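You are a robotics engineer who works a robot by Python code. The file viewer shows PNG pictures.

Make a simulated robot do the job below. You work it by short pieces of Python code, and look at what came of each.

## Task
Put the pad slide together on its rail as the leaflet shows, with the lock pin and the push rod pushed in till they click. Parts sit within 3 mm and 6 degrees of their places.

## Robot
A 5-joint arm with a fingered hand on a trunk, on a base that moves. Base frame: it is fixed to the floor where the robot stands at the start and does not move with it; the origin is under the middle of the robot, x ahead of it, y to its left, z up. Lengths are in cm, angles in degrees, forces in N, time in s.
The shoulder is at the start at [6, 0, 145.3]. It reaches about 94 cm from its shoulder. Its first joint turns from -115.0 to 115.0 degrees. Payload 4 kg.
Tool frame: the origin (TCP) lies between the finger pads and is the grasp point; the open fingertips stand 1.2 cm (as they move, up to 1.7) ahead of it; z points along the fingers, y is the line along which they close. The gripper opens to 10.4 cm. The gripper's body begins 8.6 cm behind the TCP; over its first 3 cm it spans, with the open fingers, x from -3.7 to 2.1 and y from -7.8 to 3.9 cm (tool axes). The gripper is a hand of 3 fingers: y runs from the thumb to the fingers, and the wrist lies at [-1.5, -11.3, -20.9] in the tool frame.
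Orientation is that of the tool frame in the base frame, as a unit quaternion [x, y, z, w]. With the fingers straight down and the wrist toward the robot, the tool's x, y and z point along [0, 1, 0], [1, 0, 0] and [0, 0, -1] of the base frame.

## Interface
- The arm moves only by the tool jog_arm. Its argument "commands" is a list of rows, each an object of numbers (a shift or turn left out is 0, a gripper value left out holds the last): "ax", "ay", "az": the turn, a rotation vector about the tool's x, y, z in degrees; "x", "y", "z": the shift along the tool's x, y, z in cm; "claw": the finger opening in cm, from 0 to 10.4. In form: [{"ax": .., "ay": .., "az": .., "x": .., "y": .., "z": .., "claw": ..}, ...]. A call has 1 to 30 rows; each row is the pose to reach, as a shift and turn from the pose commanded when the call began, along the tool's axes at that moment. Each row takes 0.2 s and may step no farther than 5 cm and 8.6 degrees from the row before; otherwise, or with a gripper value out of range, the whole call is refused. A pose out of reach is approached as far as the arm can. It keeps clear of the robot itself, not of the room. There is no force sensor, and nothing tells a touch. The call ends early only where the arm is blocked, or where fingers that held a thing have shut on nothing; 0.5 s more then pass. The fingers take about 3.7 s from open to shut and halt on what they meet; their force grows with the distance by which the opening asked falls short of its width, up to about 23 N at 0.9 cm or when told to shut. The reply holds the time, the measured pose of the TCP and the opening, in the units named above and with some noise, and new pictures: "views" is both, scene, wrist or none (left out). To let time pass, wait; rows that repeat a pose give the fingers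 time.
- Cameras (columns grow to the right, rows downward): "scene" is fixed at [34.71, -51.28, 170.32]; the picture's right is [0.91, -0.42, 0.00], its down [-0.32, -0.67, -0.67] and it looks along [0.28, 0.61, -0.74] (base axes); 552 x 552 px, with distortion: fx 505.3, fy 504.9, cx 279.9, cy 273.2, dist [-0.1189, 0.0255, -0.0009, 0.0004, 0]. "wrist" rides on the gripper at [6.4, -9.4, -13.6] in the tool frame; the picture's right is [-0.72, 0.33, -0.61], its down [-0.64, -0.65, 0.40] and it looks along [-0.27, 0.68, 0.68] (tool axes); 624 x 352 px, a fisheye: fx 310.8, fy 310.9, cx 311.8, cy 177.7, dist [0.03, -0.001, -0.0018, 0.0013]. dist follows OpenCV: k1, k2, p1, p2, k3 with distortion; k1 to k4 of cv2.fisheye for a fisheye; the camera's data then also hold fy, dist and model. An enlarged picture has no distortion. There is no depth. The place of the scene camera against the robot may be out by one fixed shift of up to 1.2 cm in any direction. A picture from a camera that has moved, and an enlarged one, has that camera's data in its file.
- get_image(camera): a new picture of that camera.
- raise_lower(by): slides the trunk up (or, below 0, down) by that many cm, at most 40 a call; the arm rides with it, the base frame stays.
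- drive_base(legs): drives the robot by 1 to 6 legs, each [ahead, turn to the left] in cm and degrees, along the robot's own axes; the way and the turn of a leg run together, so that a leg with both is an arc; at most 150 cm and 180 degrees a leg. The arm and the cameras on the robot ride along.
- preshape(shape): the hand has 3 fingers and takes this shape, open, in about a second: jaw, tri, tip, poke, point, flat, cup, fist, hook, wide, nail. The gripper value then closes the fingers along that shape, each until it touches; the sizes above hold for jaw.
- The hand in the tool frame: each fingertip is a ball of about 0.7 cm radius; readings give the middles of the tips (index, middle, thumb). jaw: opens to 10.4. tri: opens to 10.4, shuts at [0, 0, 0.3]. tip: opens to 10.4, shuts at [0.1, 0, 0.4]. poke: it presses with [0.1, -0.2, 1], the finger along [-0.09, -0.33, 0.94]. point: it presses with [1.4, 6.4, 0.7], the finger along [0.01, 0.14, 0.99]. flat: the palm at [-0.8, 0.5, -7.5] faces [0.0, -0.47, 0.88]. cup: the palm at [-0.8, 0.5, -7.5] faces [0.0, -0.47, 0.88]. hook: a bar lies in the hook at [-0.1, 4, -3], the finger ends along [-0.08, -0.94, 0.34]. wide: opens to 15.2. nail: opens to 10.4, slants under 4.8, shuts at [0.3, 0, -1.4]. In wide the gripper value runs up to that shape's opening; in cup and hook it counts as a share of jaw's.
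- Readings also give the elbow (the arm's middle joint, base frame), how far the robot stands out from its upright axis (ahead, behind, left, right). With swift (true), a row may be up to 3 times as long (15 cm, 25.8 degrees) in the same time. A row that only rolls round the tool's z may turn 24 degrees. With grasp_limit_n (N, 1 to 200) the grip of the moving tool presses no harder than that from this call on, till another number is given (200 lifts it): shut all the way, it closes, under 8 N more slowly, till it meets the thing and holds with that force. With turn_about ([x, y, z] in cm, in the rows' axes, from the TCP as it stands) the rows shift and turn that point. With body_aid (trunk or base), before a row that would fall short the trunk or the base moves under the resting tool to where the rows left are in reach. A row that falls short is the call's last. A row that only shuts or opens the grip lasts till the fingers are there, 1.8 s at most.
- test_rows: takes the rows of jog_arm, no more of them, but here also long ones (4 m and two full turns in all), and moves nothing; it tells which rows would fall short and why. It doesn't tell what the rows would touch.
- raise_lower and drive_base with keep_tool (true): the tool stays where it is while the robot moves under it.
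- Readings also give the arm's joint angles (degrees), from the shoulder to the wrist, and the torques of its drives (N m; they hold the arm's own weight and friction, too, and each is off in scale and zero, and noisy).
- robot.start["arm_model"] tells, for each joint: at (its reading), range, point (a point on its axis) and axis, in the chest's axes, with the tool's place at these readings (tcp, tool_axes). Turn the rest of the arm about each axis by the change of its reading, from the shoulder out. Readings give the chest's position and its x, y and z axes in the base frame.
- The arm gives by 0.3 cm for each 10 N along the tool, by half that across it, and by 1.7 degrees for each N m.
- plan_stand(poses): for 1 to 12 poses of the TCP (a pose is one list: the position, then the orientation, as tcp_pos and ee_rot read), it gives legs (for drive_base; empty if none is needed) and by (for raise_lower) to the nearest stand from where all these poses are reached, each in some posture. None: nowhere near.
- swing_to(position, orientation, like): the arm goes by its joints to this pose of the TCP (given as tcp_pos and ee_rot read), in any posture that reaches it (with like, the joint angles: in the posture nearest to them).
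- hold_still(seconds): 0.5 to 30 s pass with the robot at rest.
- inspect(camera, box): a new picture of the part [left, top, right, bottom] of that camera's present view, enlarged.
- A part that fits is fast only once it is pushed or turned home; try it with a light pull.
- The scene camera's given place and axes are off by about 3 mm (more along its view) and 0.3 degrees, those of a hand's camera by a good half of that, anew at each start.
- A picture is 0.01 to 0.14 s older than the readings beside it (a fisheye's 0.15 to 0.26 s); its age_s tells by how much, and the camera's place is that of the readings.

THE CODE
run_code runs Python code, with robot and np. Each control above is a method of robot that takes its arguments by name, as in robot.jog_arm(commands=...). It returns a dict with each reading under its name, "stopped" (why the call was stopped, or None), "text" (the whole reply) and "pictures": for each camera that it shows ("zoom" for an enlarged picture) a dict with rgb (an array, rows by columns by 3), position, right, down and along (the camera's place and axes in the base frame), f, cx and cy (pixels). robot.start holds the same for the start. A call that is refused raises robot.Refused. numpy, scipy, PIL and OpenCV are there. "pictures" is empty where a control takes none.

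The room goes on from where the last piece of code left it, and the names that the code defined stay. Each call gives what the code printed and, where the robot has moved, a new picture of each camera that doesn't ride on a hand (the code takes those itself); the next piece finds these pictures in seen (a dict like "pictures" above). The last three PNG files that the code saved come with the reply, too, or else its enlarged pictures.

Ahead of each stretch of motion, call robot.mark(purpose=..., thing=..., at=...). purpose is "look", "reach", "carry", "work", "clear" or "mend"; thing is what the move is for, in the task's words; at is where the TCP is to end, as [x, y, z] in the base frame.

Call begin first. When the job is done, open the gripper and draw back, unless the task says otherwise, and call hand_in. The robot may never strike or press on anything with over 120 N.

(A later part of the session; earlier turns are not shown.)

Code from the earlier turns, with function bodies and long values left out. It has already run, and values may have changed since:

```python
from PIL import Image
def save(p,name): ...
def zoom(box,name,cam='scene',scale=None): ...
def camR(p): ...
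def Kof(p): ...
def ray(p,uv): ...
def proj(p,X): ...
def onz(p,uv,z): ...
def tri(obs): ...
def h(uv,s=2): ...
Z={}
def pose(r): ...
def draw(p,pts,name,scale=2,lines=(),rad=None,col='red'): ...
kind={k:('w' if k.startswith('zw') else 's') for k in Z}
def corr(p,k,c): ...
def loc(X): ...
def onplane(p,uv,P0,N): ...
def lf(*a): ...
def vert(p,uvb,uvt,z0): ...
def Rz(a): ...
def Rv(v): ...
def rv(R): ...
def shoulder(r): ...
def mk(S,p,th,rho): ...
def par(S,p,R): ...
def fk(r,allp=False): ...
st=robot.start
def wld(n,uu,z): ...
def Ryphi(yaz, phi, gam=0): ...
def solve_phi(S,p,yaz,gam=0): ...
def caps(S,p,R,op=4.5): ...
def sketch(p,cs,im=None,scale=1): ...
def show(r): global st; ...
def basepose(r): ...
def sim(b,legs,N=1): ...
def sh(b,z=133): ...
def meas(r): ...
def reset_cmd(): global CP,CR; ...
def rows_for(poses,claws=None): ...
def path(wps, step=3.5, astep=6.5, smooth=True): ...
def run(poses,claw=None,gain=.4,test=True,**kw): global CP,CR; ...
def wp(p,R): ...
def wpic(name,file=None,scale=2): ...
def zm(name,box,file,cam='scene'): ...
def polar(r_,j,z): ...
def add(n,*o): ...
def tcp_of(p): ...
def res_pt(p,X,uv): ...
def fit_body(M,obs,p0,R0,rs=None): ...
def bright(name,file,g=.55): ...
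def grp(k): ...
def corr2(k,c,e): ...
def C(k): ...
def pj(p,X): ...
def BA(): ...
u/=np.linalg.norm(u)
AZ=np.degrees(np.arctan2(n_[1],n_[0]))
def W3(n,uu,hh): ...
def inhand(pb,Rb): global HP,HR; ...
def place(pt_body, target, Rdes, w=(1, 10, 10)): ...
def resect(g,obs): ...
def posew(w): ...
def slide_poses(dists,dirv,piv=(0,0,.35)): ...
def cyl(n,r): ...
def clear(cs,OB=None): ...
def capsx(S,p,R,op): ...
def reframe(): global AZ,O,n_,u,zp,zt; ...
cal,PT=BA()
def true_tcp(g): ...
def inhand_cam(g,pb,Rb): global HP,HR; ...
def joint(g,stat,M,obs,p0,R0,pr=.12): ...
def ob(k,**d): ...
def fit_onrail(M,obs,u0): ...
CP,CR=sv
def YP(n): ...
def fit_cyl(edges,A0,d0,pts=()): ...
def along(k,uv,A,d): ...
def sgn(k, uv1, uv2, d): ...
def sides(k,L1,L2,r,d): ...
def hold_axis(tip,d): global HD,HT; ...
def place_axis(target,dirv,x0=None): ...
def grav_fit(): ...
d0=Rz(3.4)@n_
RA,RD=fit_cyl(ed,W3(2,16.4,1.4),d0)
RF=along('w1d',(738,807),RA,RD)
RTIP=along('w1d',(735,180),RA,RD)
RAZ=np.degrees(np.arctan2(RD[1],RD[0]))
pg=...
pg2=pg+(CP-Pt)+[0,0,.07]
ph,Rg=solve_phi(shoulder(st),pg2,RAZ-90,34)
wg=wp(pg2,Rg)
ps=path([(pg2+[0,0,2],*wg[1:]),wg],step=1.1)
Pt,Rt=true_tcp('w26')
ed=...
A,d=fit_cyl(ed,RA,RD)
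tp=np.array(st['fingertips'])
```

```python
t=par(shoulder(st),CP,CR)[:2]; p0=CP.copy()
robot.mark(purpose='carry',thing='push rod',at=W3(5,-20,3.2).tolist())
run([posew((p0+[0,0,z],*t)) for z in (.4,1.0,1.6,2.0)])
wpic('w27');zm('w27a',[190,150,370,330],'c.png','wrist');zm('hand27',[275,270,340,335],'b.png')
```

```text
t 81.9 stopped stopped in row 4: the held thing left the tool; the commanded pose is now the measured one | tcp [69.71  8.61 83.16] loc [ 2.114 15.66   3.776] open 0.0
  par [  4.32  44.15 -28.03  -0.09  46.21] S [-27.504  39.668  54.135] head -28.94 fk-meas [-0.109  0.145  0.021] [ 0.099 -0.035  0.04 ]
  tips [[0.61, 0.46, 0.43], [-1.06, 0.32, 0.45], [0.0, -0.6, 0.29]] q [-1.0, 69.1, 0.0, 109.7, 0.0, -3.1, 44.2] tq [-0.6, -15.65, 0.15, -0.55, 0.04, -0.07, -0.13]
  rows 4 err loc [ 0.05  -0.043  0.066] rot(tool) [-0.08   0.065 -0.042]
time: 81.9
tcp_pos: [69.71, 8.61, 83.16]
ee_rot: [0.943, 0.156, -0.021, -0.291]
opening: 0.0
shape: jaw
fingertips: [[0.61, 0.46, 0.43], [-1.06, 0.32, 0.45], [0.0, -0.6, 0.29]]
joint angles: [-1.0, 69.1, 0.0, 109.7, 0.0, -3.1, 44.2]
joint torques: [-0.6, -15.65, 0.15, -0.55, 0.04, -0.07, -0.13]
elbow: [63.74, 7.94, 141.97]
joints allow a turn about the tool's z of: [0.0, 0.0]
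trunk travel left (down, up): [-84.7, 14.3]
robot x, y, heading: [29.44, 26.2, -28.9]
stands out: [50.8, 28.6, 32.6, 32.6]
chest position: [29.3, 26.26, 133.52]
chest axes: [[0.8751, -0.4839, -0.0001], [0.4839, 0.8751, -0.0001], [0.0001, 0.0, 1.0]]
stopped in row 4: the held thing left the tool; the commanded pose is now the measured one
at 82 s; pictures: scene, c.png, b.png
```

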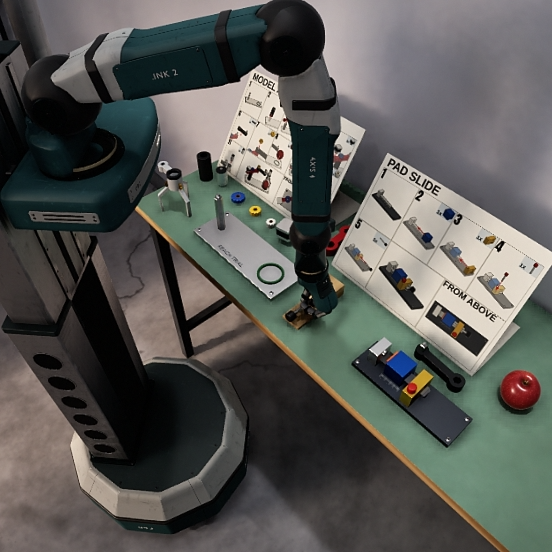

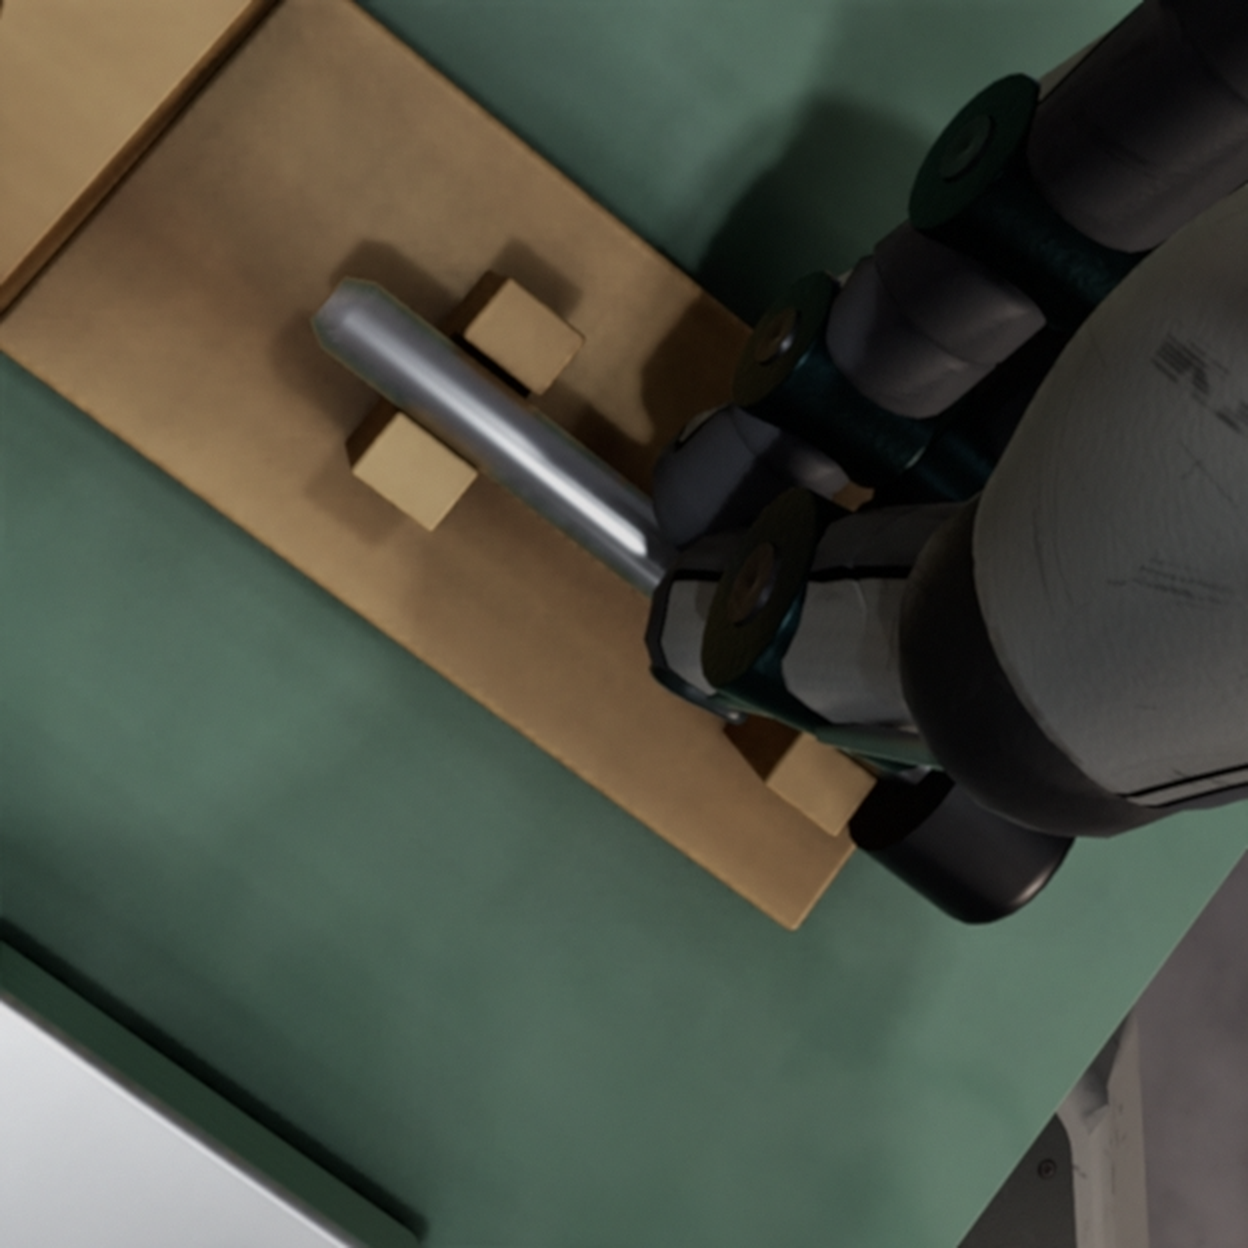

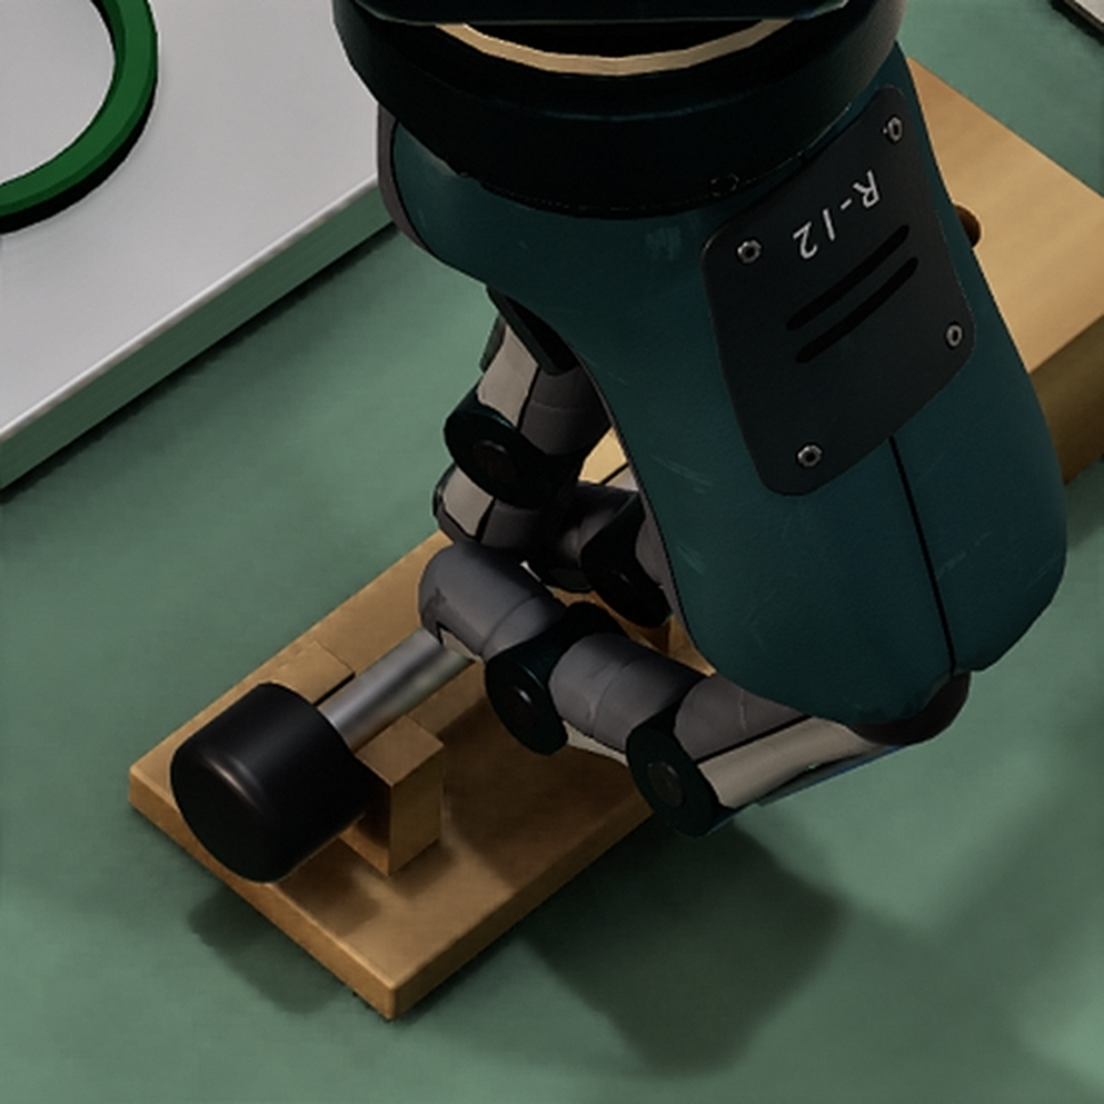

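```python
wpic('w28','a.png');zm('w28b',[340,0,450,110],'b.png','wrist');zm('w28c',[105,70,255,220],'c.png','wrist')
```

```text
at 82 s; pictures: a.png, b.png, c.png
```

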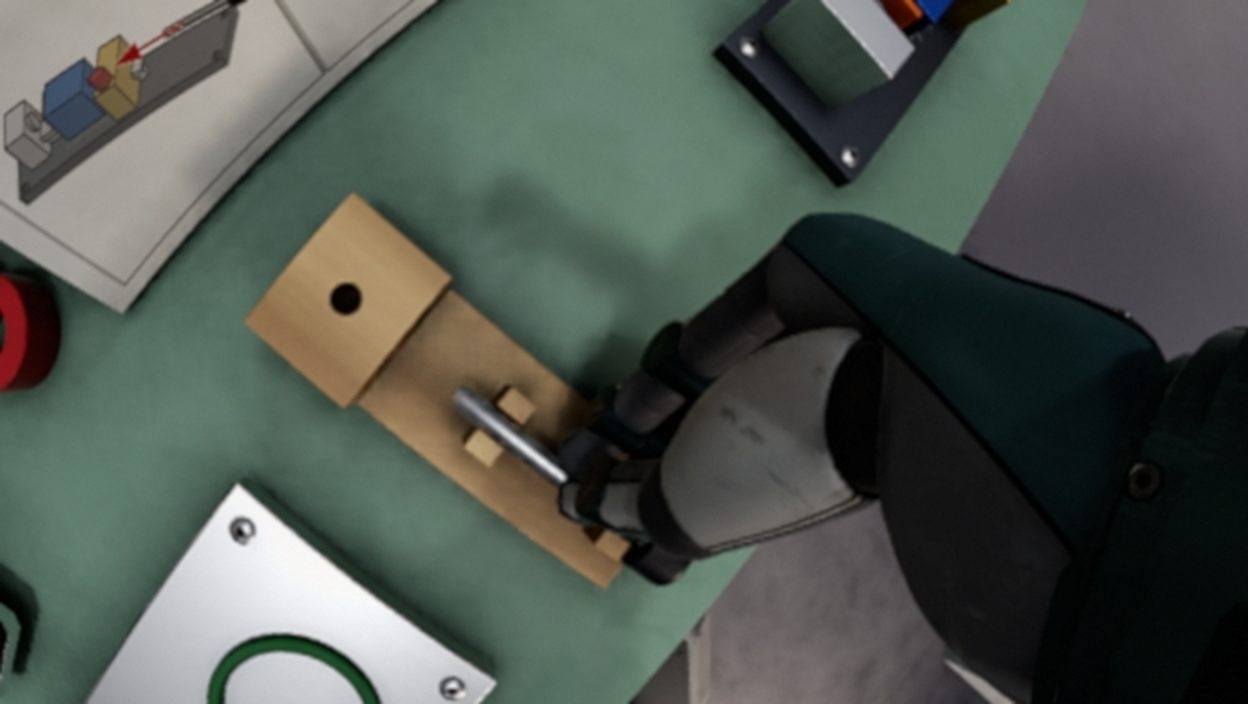

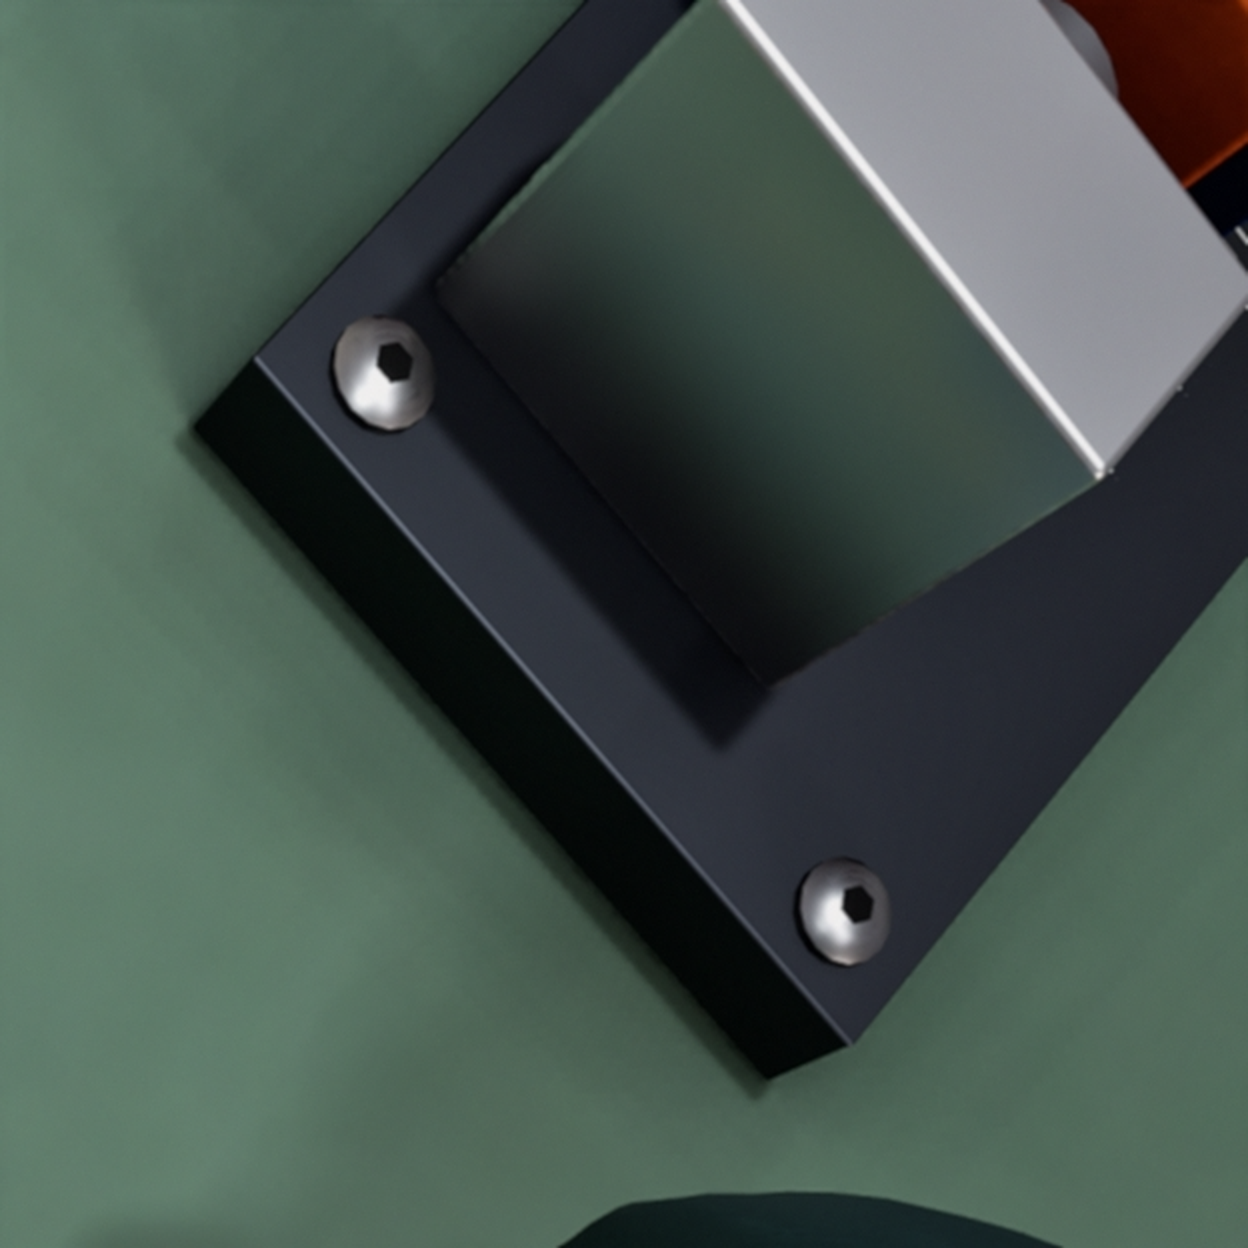

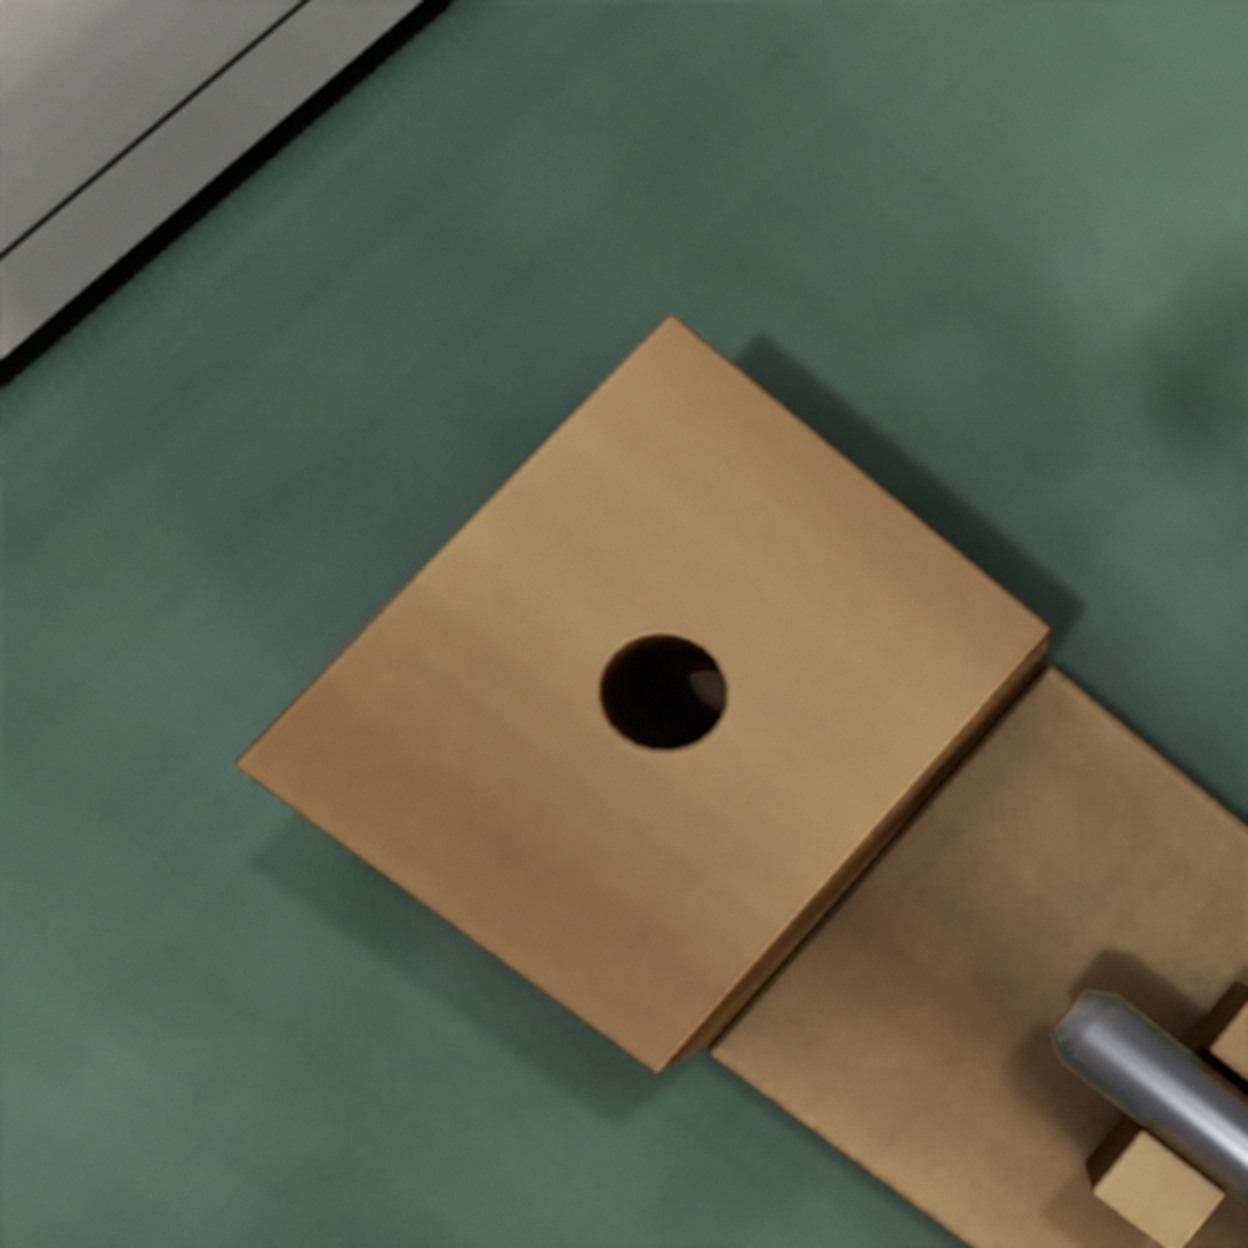

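```python
Z['w28a']=Z['w27a'];kind['w28a']='w'
c0=RA.copy(); SM={k:PT[k]-c0 for k in ['wb1','wb2','wb3','sb1','sb2']+['f%d'%i for i in range(13)]}
ps_,Rs_=joint('w28',ob('w28b',scr1=(857,904),scr2=(395,362),pl1=(853,1046),pl2=(253,356),post1=(1101,478)),SM,
 ob('w28a',f0=(431,531),f1=(351,471),f2=(398,411),f3=(479,473),f4=(541,397),f5=(462,335),f6=(510,278),f7=(586,339),sb1=(794,931),f8=(765,781))+ob('w28c',wb1=(659,1074),wb2=(1051,629),wb3=(671,314))+ob('hand27',sb1=(131,768),sb2=(394,985),f12=(393,783),f11=(444,744),f10=(405,713)),c0,np.eye(3))
print('stand',loc(ps_)-loc(c0),rv(Rs_))
Pt,Rt=true_tcp('w28'); print(loc(Pt),loc(CP),rv(Rt@CR.T))
ed=sides('hand27',[(318,706),(421,627)],[(351,750),(472,659)],.385,d0)+sides('w28a',[(327,351),(645,590)],[(375,283),(650,497)],.385,d0)
A,d=fit_cyl(ed,RA,RD); print(loc(A),np.degrees(Rz(-AZ)@d),loc(along('w28a',(325,301),A,d)))
tp=np.array(st['fingertips']);draw(C('hand27'),Pt+tp@Rt.T,'b.png',rad=.7,lines=[[A-3*d,A+4*d]])
p6,R6=joint('w26',[],SM,ob('w26a',f0=(461,560),f1=(373,498),f2=(423,428),f3=(512,496),f4=(578,409),f5=(491,342),f6=(541,279),f7=(626,346),sb1=(862,982))+ob('hand26',sb1=(143,696),sb2=(412,909),f12=(409,709),f11=(459,669),f8=(326,565)),c0,np.eye(3))
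print(loc(p6)-loc(c0),rv(R6),loc(true_tcp('w26')[0]))
```

```text
e [-0.059  0.026 -0.121  0.018  0.001  0.133] res [ 0.   -0.    0.01 -0.01  0.    0.01 -0.02 -0.    0.    0.01  0.    0.   -0.02 -0.   -0.02 -0.01  0.01 -0.    0.01  0.01 -0.02 -0.   -0.01 -0.01
 -0.   -0.01  0.01  0.02  0.01 -0.01  0.01  0.02  0.01 -0.    0.   -0.01  0.01 -0.    0.01 -0.   -0.01 -0.   -0.01  0.   -0.02  0.01]
stand [-0.022  0.279  0.012] [ 0.105 -0.064 -1.418]
[ 1.857 15.942  3.771] [ 2.095 15.711  3.752] [0.104 0.028 0.164]
cyl res [-0.016 -0.01   0.021  0.003  0.021  0.003 -0.018 -0.005 -0.006] rscale 0.9711266808485576
[ 1.985 16.637  1.506] [57.215  2.654 -1.496] [ 6.298 16.837  1.393]
e [-0.043 -0.005 -0.036 -0.003 -0.013  0.009] res [ 0.   -0.01  0.    0.   -0.   -0.02  0.01  0.    0.01  0.01 -0.01 -0.01 -0.01 -0.   -0.01  0.01  0.    0.01  0.02 -0.    0.01 -0.01 -0.    0.01
 -0.    0.01 -0.02 -0.  ]
[ 0.008  0.115 -0.007] [ 0.572 -0.063  0.016] [ 1.889 15.957  1.811]
at 82 s; pictures: b.png
```

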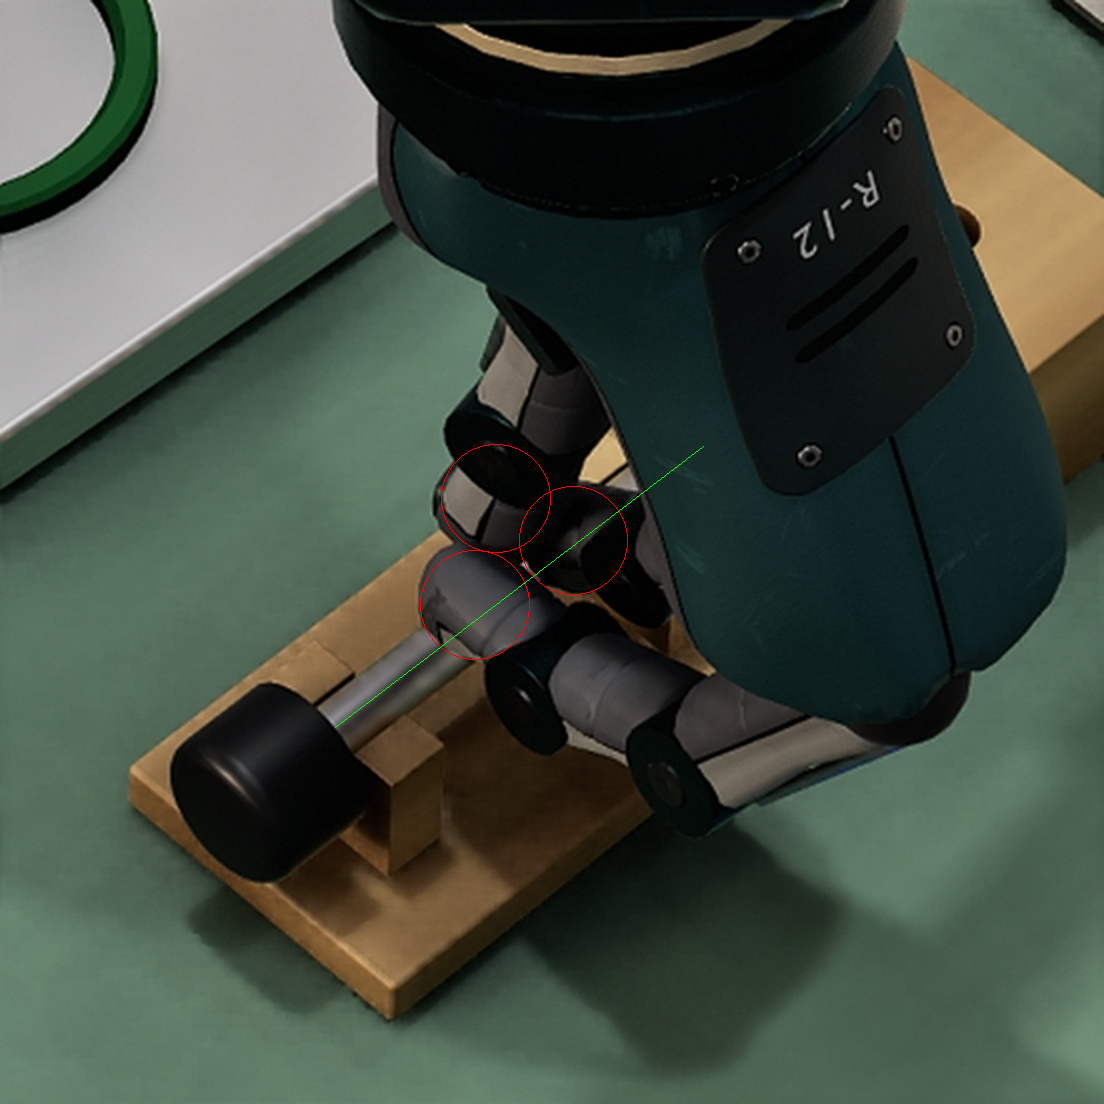

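```python
RD2=Rz(-1.2)@np.r_[RD[:2],0]; RD2/=np.linalg.norm(RD2); RAZ=np.degrees(np.arctan2(RD2[1],RD2[0])); S=shoulder(st)
Fr=A-RD2*.15
for _ in range(4): pg=Fr-Rg@[0,.0,.03]+(CP-Pt); ph,Rg=solve_phi(S,pg,RAZ-90,34)
wg=wp(pg,Rg); print(loc(pg),ph)
robot.mark(purpose='mend',thing='push rod',at=pg.tolist())
z_=Rg[:,2]
ps=[(CP,CR)]+[posew((p,*wg[1:])) for p in (pg-z_*1.2+[0,0,.7],pg-z_*1.1,pg-z_*.5,pg-z_*.1,pg,pg)]
run(ps,claw=[1.55]*6+[0],grasp_limit_n=9)
wpic('w29');zm('w29a',[190,150,370,330],'c.png','wrist');zm('hand29',[275,275,340,340],'b.png')
```

```text
[ 2.072 16.383  1.512] 3.69048573528721
t 85.5 stopped None | tcp [69.36  9.42 80.8 ] loc [ 2.005 16.535  1.416] open 0.28
  par [  4.19  46.21 -27.36   0.03  47.07] S [-27.5    39.678  54.135] head -28.93 fk-meas [0.065 0.018 0.124] [-0.062 -0.095 -0.081]
  tips [[0.67, 0.78, 0.36], [-1.11, 0.79, 0.37], [-0.05, -1.03, 0.34]] q [-1.7, 72.8, 0.0, 107.7, 0.0, -4.8, 46.4] tq [-0.23, -15.72, 0.01, -0.26, 0.05, -0.18, -0.13]
  rows 7 err loc [-0.047  0.152 -0.089] rot(tool) [-0.002  0.043  0.036]
at 86 s; pictures: scene, c.png, b.png
```

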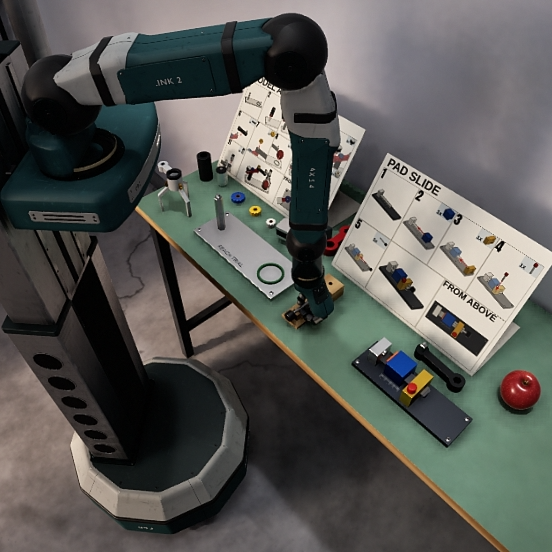

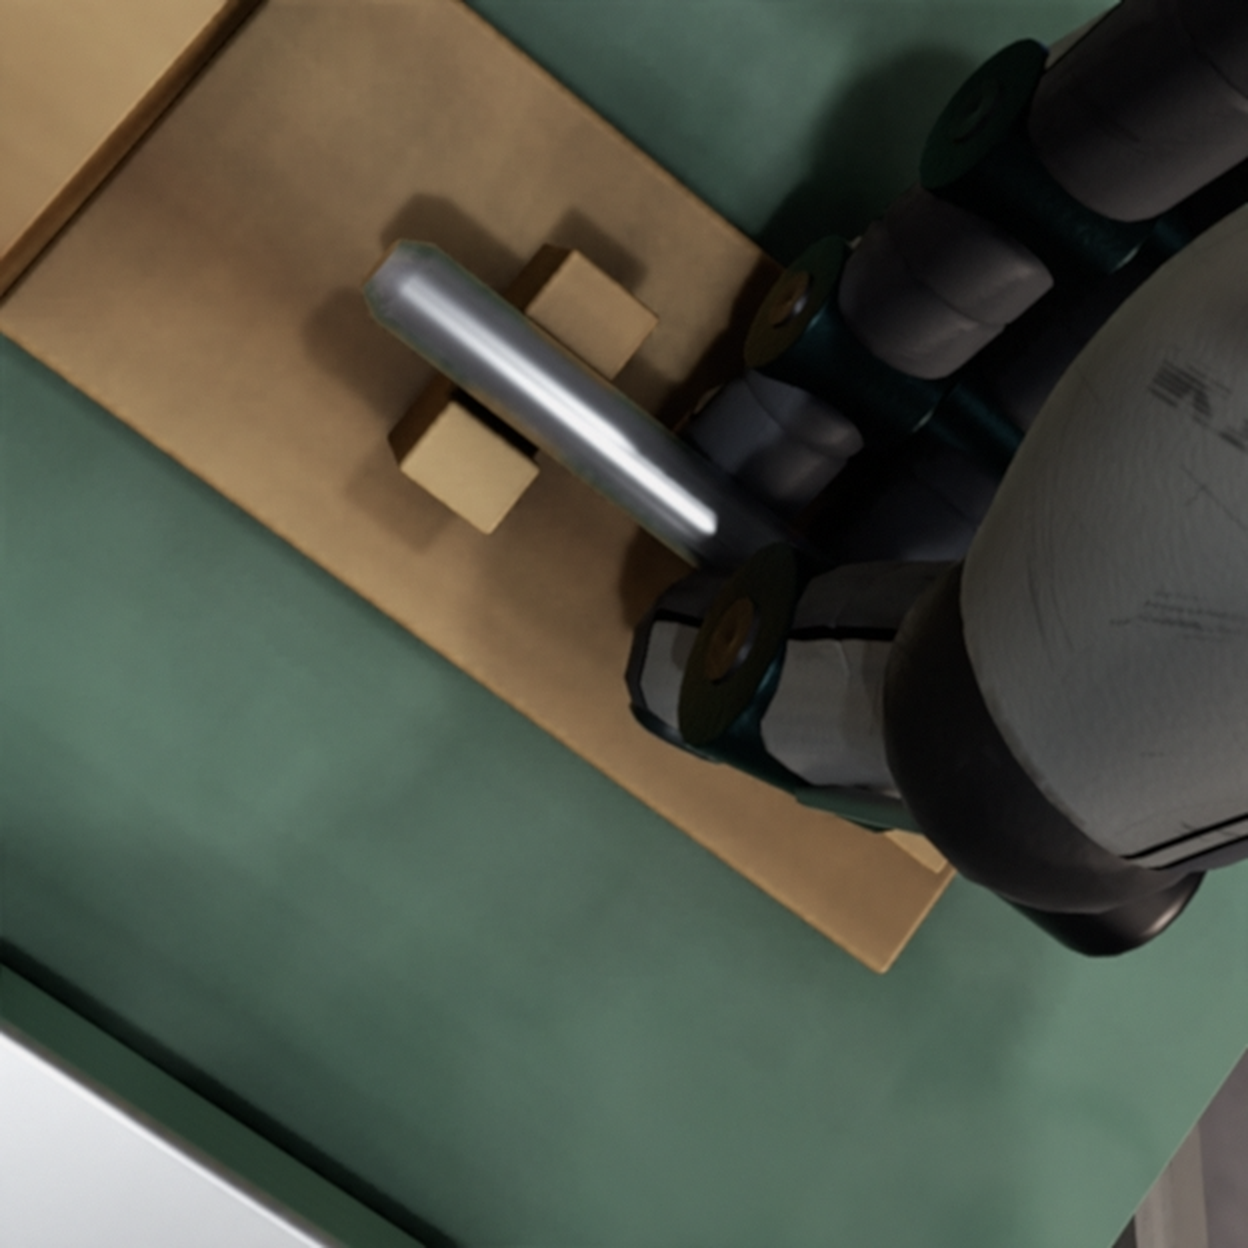

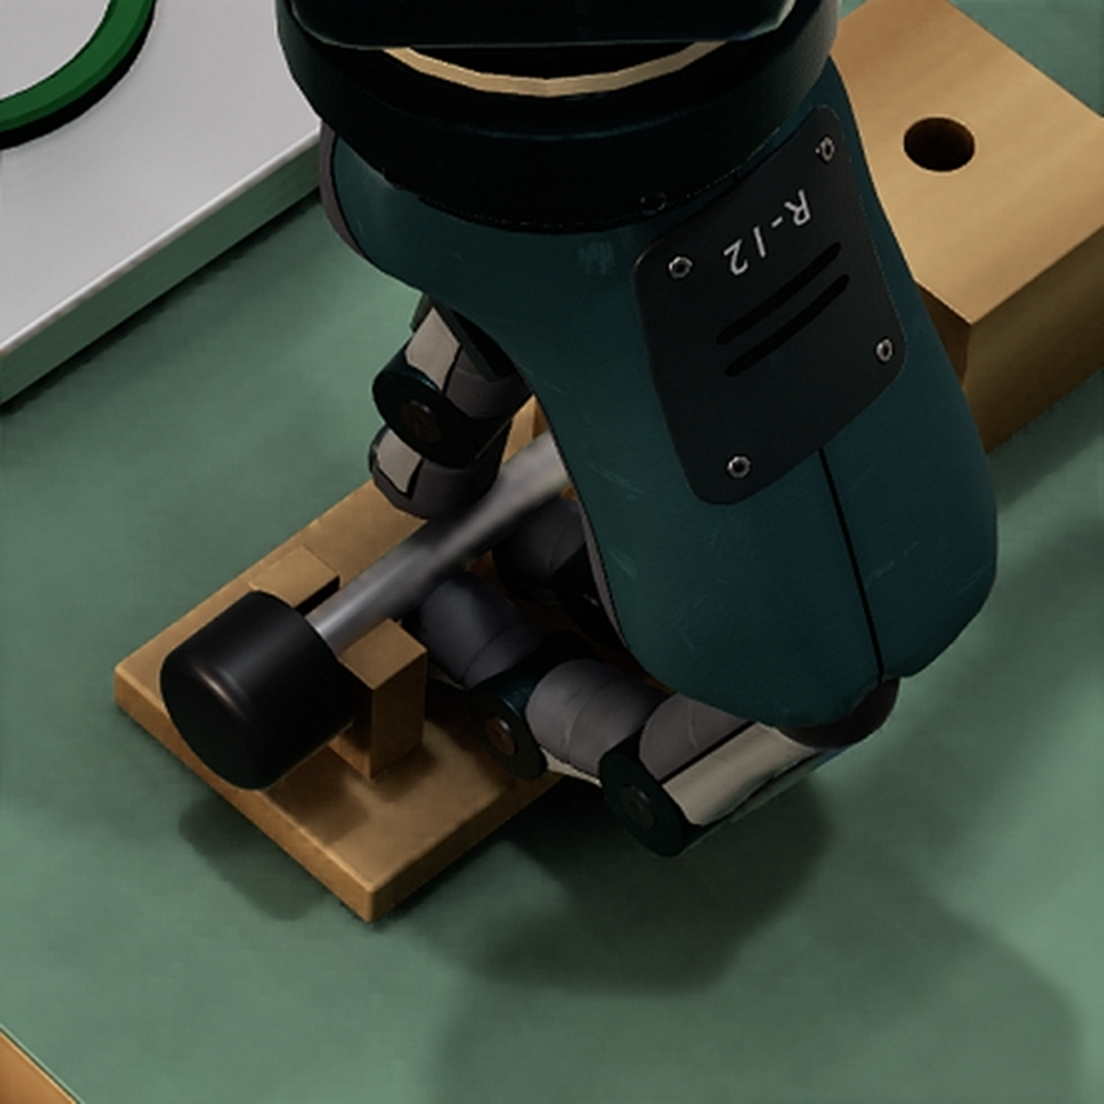

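```python
p6,R6=joint('w29',[],SM,ob('w29a',f0=(488,535),f1=(399,467),f2=(451,398),f3=(541,469),f6=(576,250),f7=(659,321),sb1=(884,974))+ob('hand29',sb1=(116,670),sb2=(372,888),f12=(374,688),f11=(427,651),f8=(299,545)),c0,np.eye(3))
Pt,Rt=true_tcp('w29')
ed=sides('hand29',[(303,614),(428,518)],[(336,657),(568,483)],.385,d0)+sides('w29a',[(381,325),(694,567)],[(436,244),(678,433)],.385,d0)
A,d=fit_cyl(ed,RA,RD); print(loc(A),np.degrees(Rz(-AZ)@d),'in tool',Rt.T@(A-Pt),Rt.T@d)
t=par(shoulder(st),CP,CR)[:2]; p0=CP.copy()
robot.mark(purpose='carry',thing='push rod',at=W3(5,-20,3.2).tolist())
run([posew((p0+[0,0,z],*t)) for z in (.3,.7,1.1,1.3)])
wpic('w30');zm('w30a',[190,150,370,330],'c.png','wrist');zm('hand30',[275,270,340,335],'b.png')
```

```text
e [-0.058  0.003 -0.038 -0.002 -0.002  0.03 ] res [ 0.01  0.   -0.   -0.01 -0.01 -0.02  0.01 -0.    0.01 -0.   -0.01  0.02  0.    0.01  0.01 -0.01  0.01 -0.02  0.    0.    0.01  0.02 -0.03  0.01]
cyl res [-0.029 -0.018  0.039  0.004  0.023  0.024 -0.012 -0.031 -0.   ] rscale 0.9999840162429954
[ 1.979 16.773  1.65 ] [57.261  0.842  1.825] in tool [ 0.183 -0.221 -0.105] [1.    0.004 0.025]
t 86.8 stopped None | tcp [69.46  9.32 82.16] loc [ 2.073 16.411  2.776] open 0.33
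  par [  4.46  46.41 -27.47   0.09  46.24] S [-27.492  39.675  54.135] head -28.94 fk-meas [-0.124  0.084  0.07 ] [0.037 0.276 0.227]
  tips [[0.61, 0.74, 0.35], [-1.11, 0.79, 0.37], [-0.05, -1.03, 0.34]] q [-1.6, 70.6, 0.0, 109.5, 0.0, -4.3, 46.3] tq [-0.27, -15.8, -0.08, 0.21, 0.07, -0.01, -0.17]
  rows 4 err loc [-0.009  0.002 -0.01 ] rot(tool) [-0.038  0.123  0.1  ]
at 87 s; pictures: scene, c.png, b.png
```

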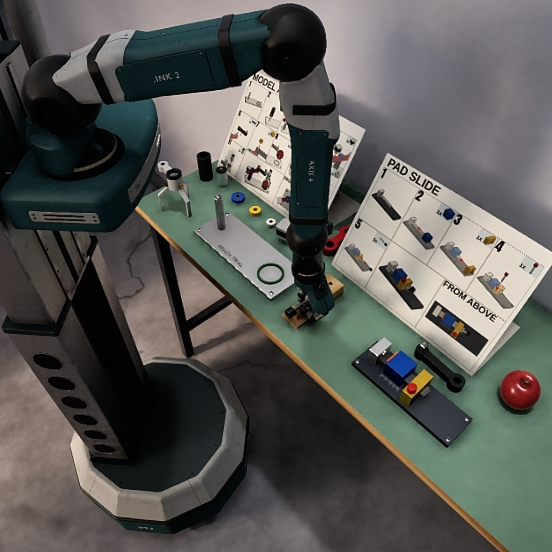

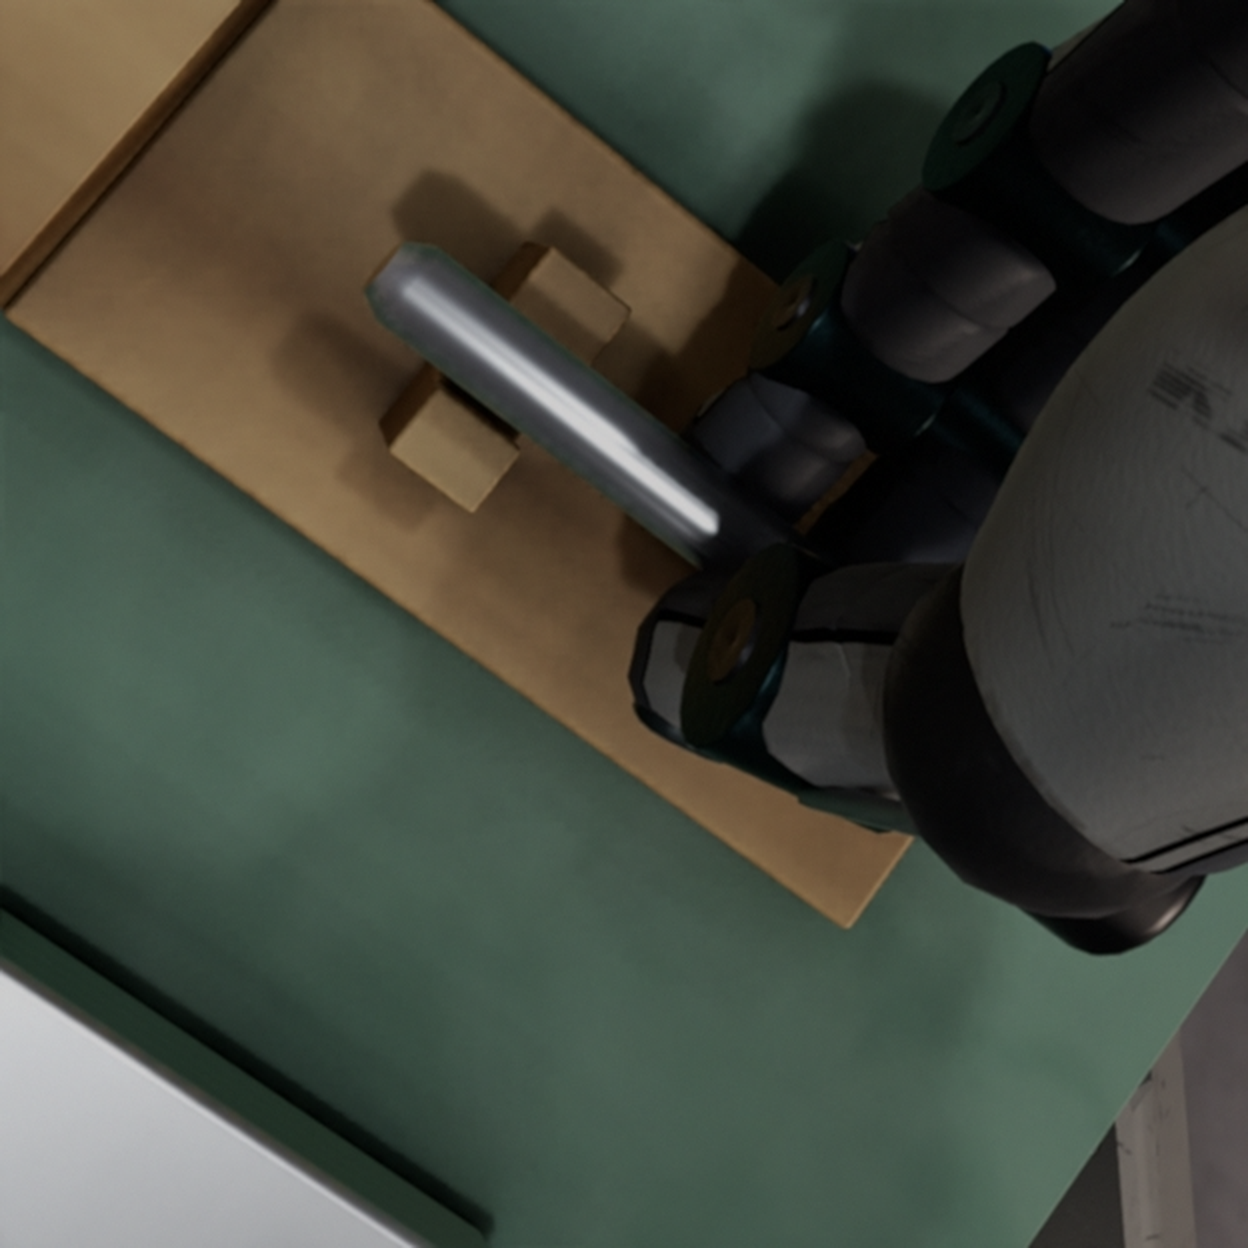

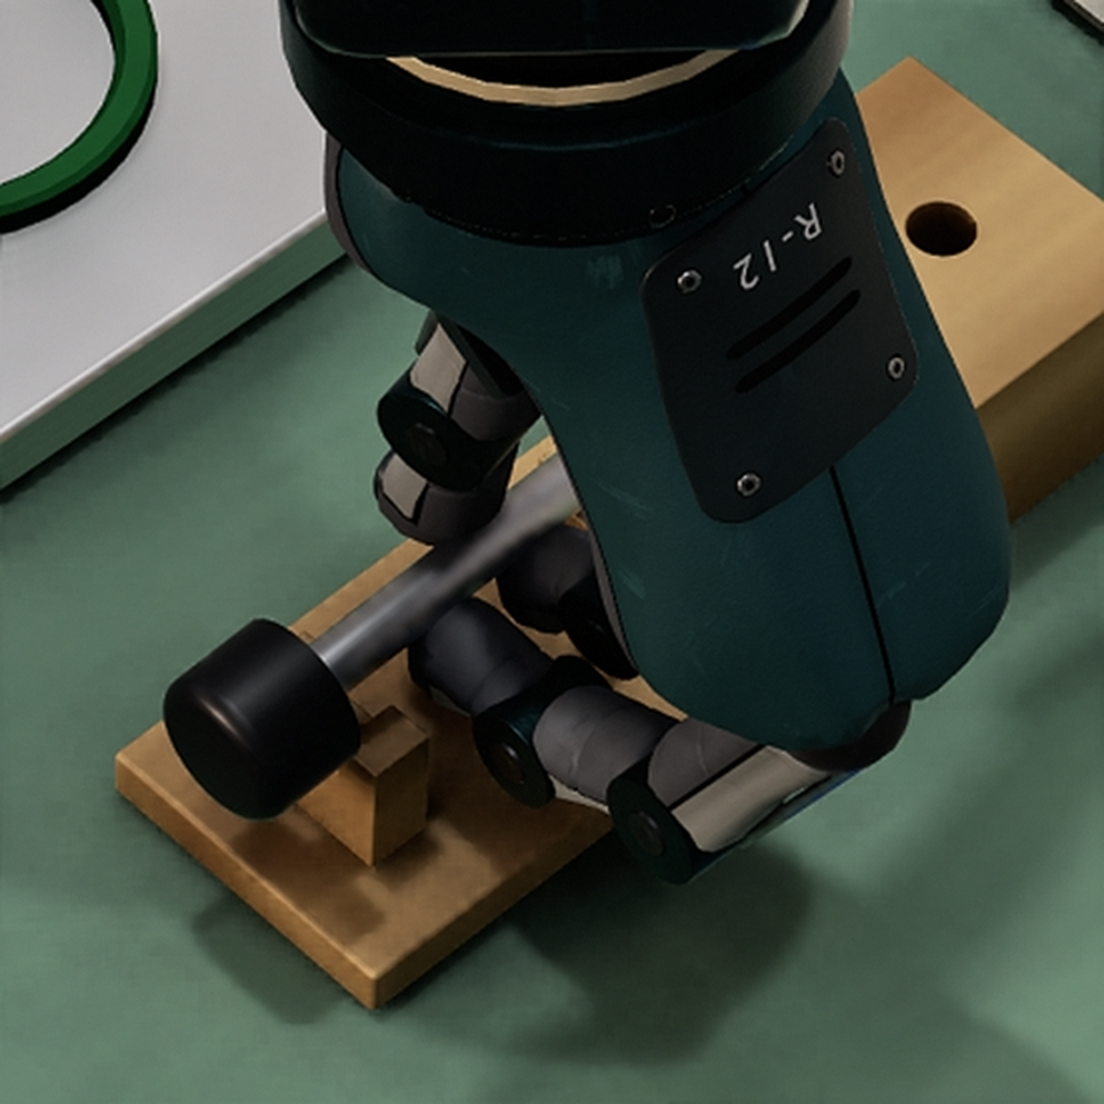

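```python
tipP=along('w29a',(380,263),A,d); HT=Rt.T@(tipP-Pt); HD=Rt.T@d; print(HT,HD)
legs=[[15,-8]]; b0=basepose(st); b1=sim(b0,legs)[-1]
st_sv=st; st=dict(st); st['chest position']=[b1[0],b1[1],133.5]; st['chest axes']=Rz(b1[2]).T
wE=place_axis(W3(5,-15.6,2.92),u,x0=(0,-50)); RE=posew(wE)[1]; print(loc(wE[0]),wE[1:],np.round(par(shoulder(st),wE[0],RE),1),np.degrees(np.arcsin(-RE[2,1])))
Image.fromarray(sketch(C('mid'),capsx(shoulder(st),wE[0],RE,.5))).save('a.png')
st=st_sv
Q=Rz(8); pnow=np.r_[b0[:2],0]+Q@(wE[0]+[0,0,7]-np.r_[b1[:2],0]); wn=wp(pnow,Q@RE); print(loc(pnow),wn[1:])
robot.mark(purpose='carry',thing='push rod',at=wE[0].tolist())
run(path([(CP+[0,0,8],*t),wn],step=2.2,astep=6.5))
r=show(robot.drive_base(legs=legs)); reset_cmd()
wpic('w31','b.png');zm('w31a',[190,150,370,330],'c.png','wrist')
```

```text
[ 4.486 -0.204  0.003] [1.    0.004 0.025]
[  5.108 -20.084   2.697] (np.float64(-1.4681649546281417), np.float64(-60.70352058336739)) [ -1.5 -60.7 -45.1   0.   63.4] 37.70747236526779
[ 2.385 -4.46   9.697] (np.float64(-1.4681649546280766), np.float64(-60.70350306744141))
t 91.0 stopped None | tcp [ 75.57 -10.58  89.01] loc [ 2.362 -4.403  9.626] open 0.33
  par [ -1.45 -60.62 -37.07  -0.02  60.62] S [-27.514  39.671  54.136] head -28.94 fk-meas [0.001 0.025 0.165] [-0.003 -0.066  0.105]
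  tips [[0.61, 0.74, 0.35], [-1.11, 0.79, 0.37], [-0.05, -1.03, 0.34]] q [8.1, 73.3, 0.0, 72.1, 0.0, 36.0, -60.7] tq [-0.37, -19.52, -0.09, -3.95, 0.03, 0.02, -0.14]
  rows 19 err loc [-0.021  0.064 -0.052] rot(tool) [-0.023 -0.046  0.012]
t 92.6 stopped None | tcp [ 82.41 -24.77  89.02] loc [  4.951 -19.942   9.636] open 0.4
  par [ -1.49 -60.64 -45.01   0.01  60.59] S [-18.541  27.786  54.139] head -36.96 fk-meas [-0.058 -0.039  0.041] [-0.025 -0.023 -0.103]
  tips [[0.61, 0.74, 0.35], [-1.11, 0.79, 0.37], [-0.05, -1.03, 0.34]] q [8.1, 73.4, 0.0, 72.0, 0.0, 36.0, -60.6] tq [-0.34, -19.42, 0.39, -4.31, 0.04, 0.26, -0.14]
at 93 s; pictures: scene, a.png, b.png, c.png
```

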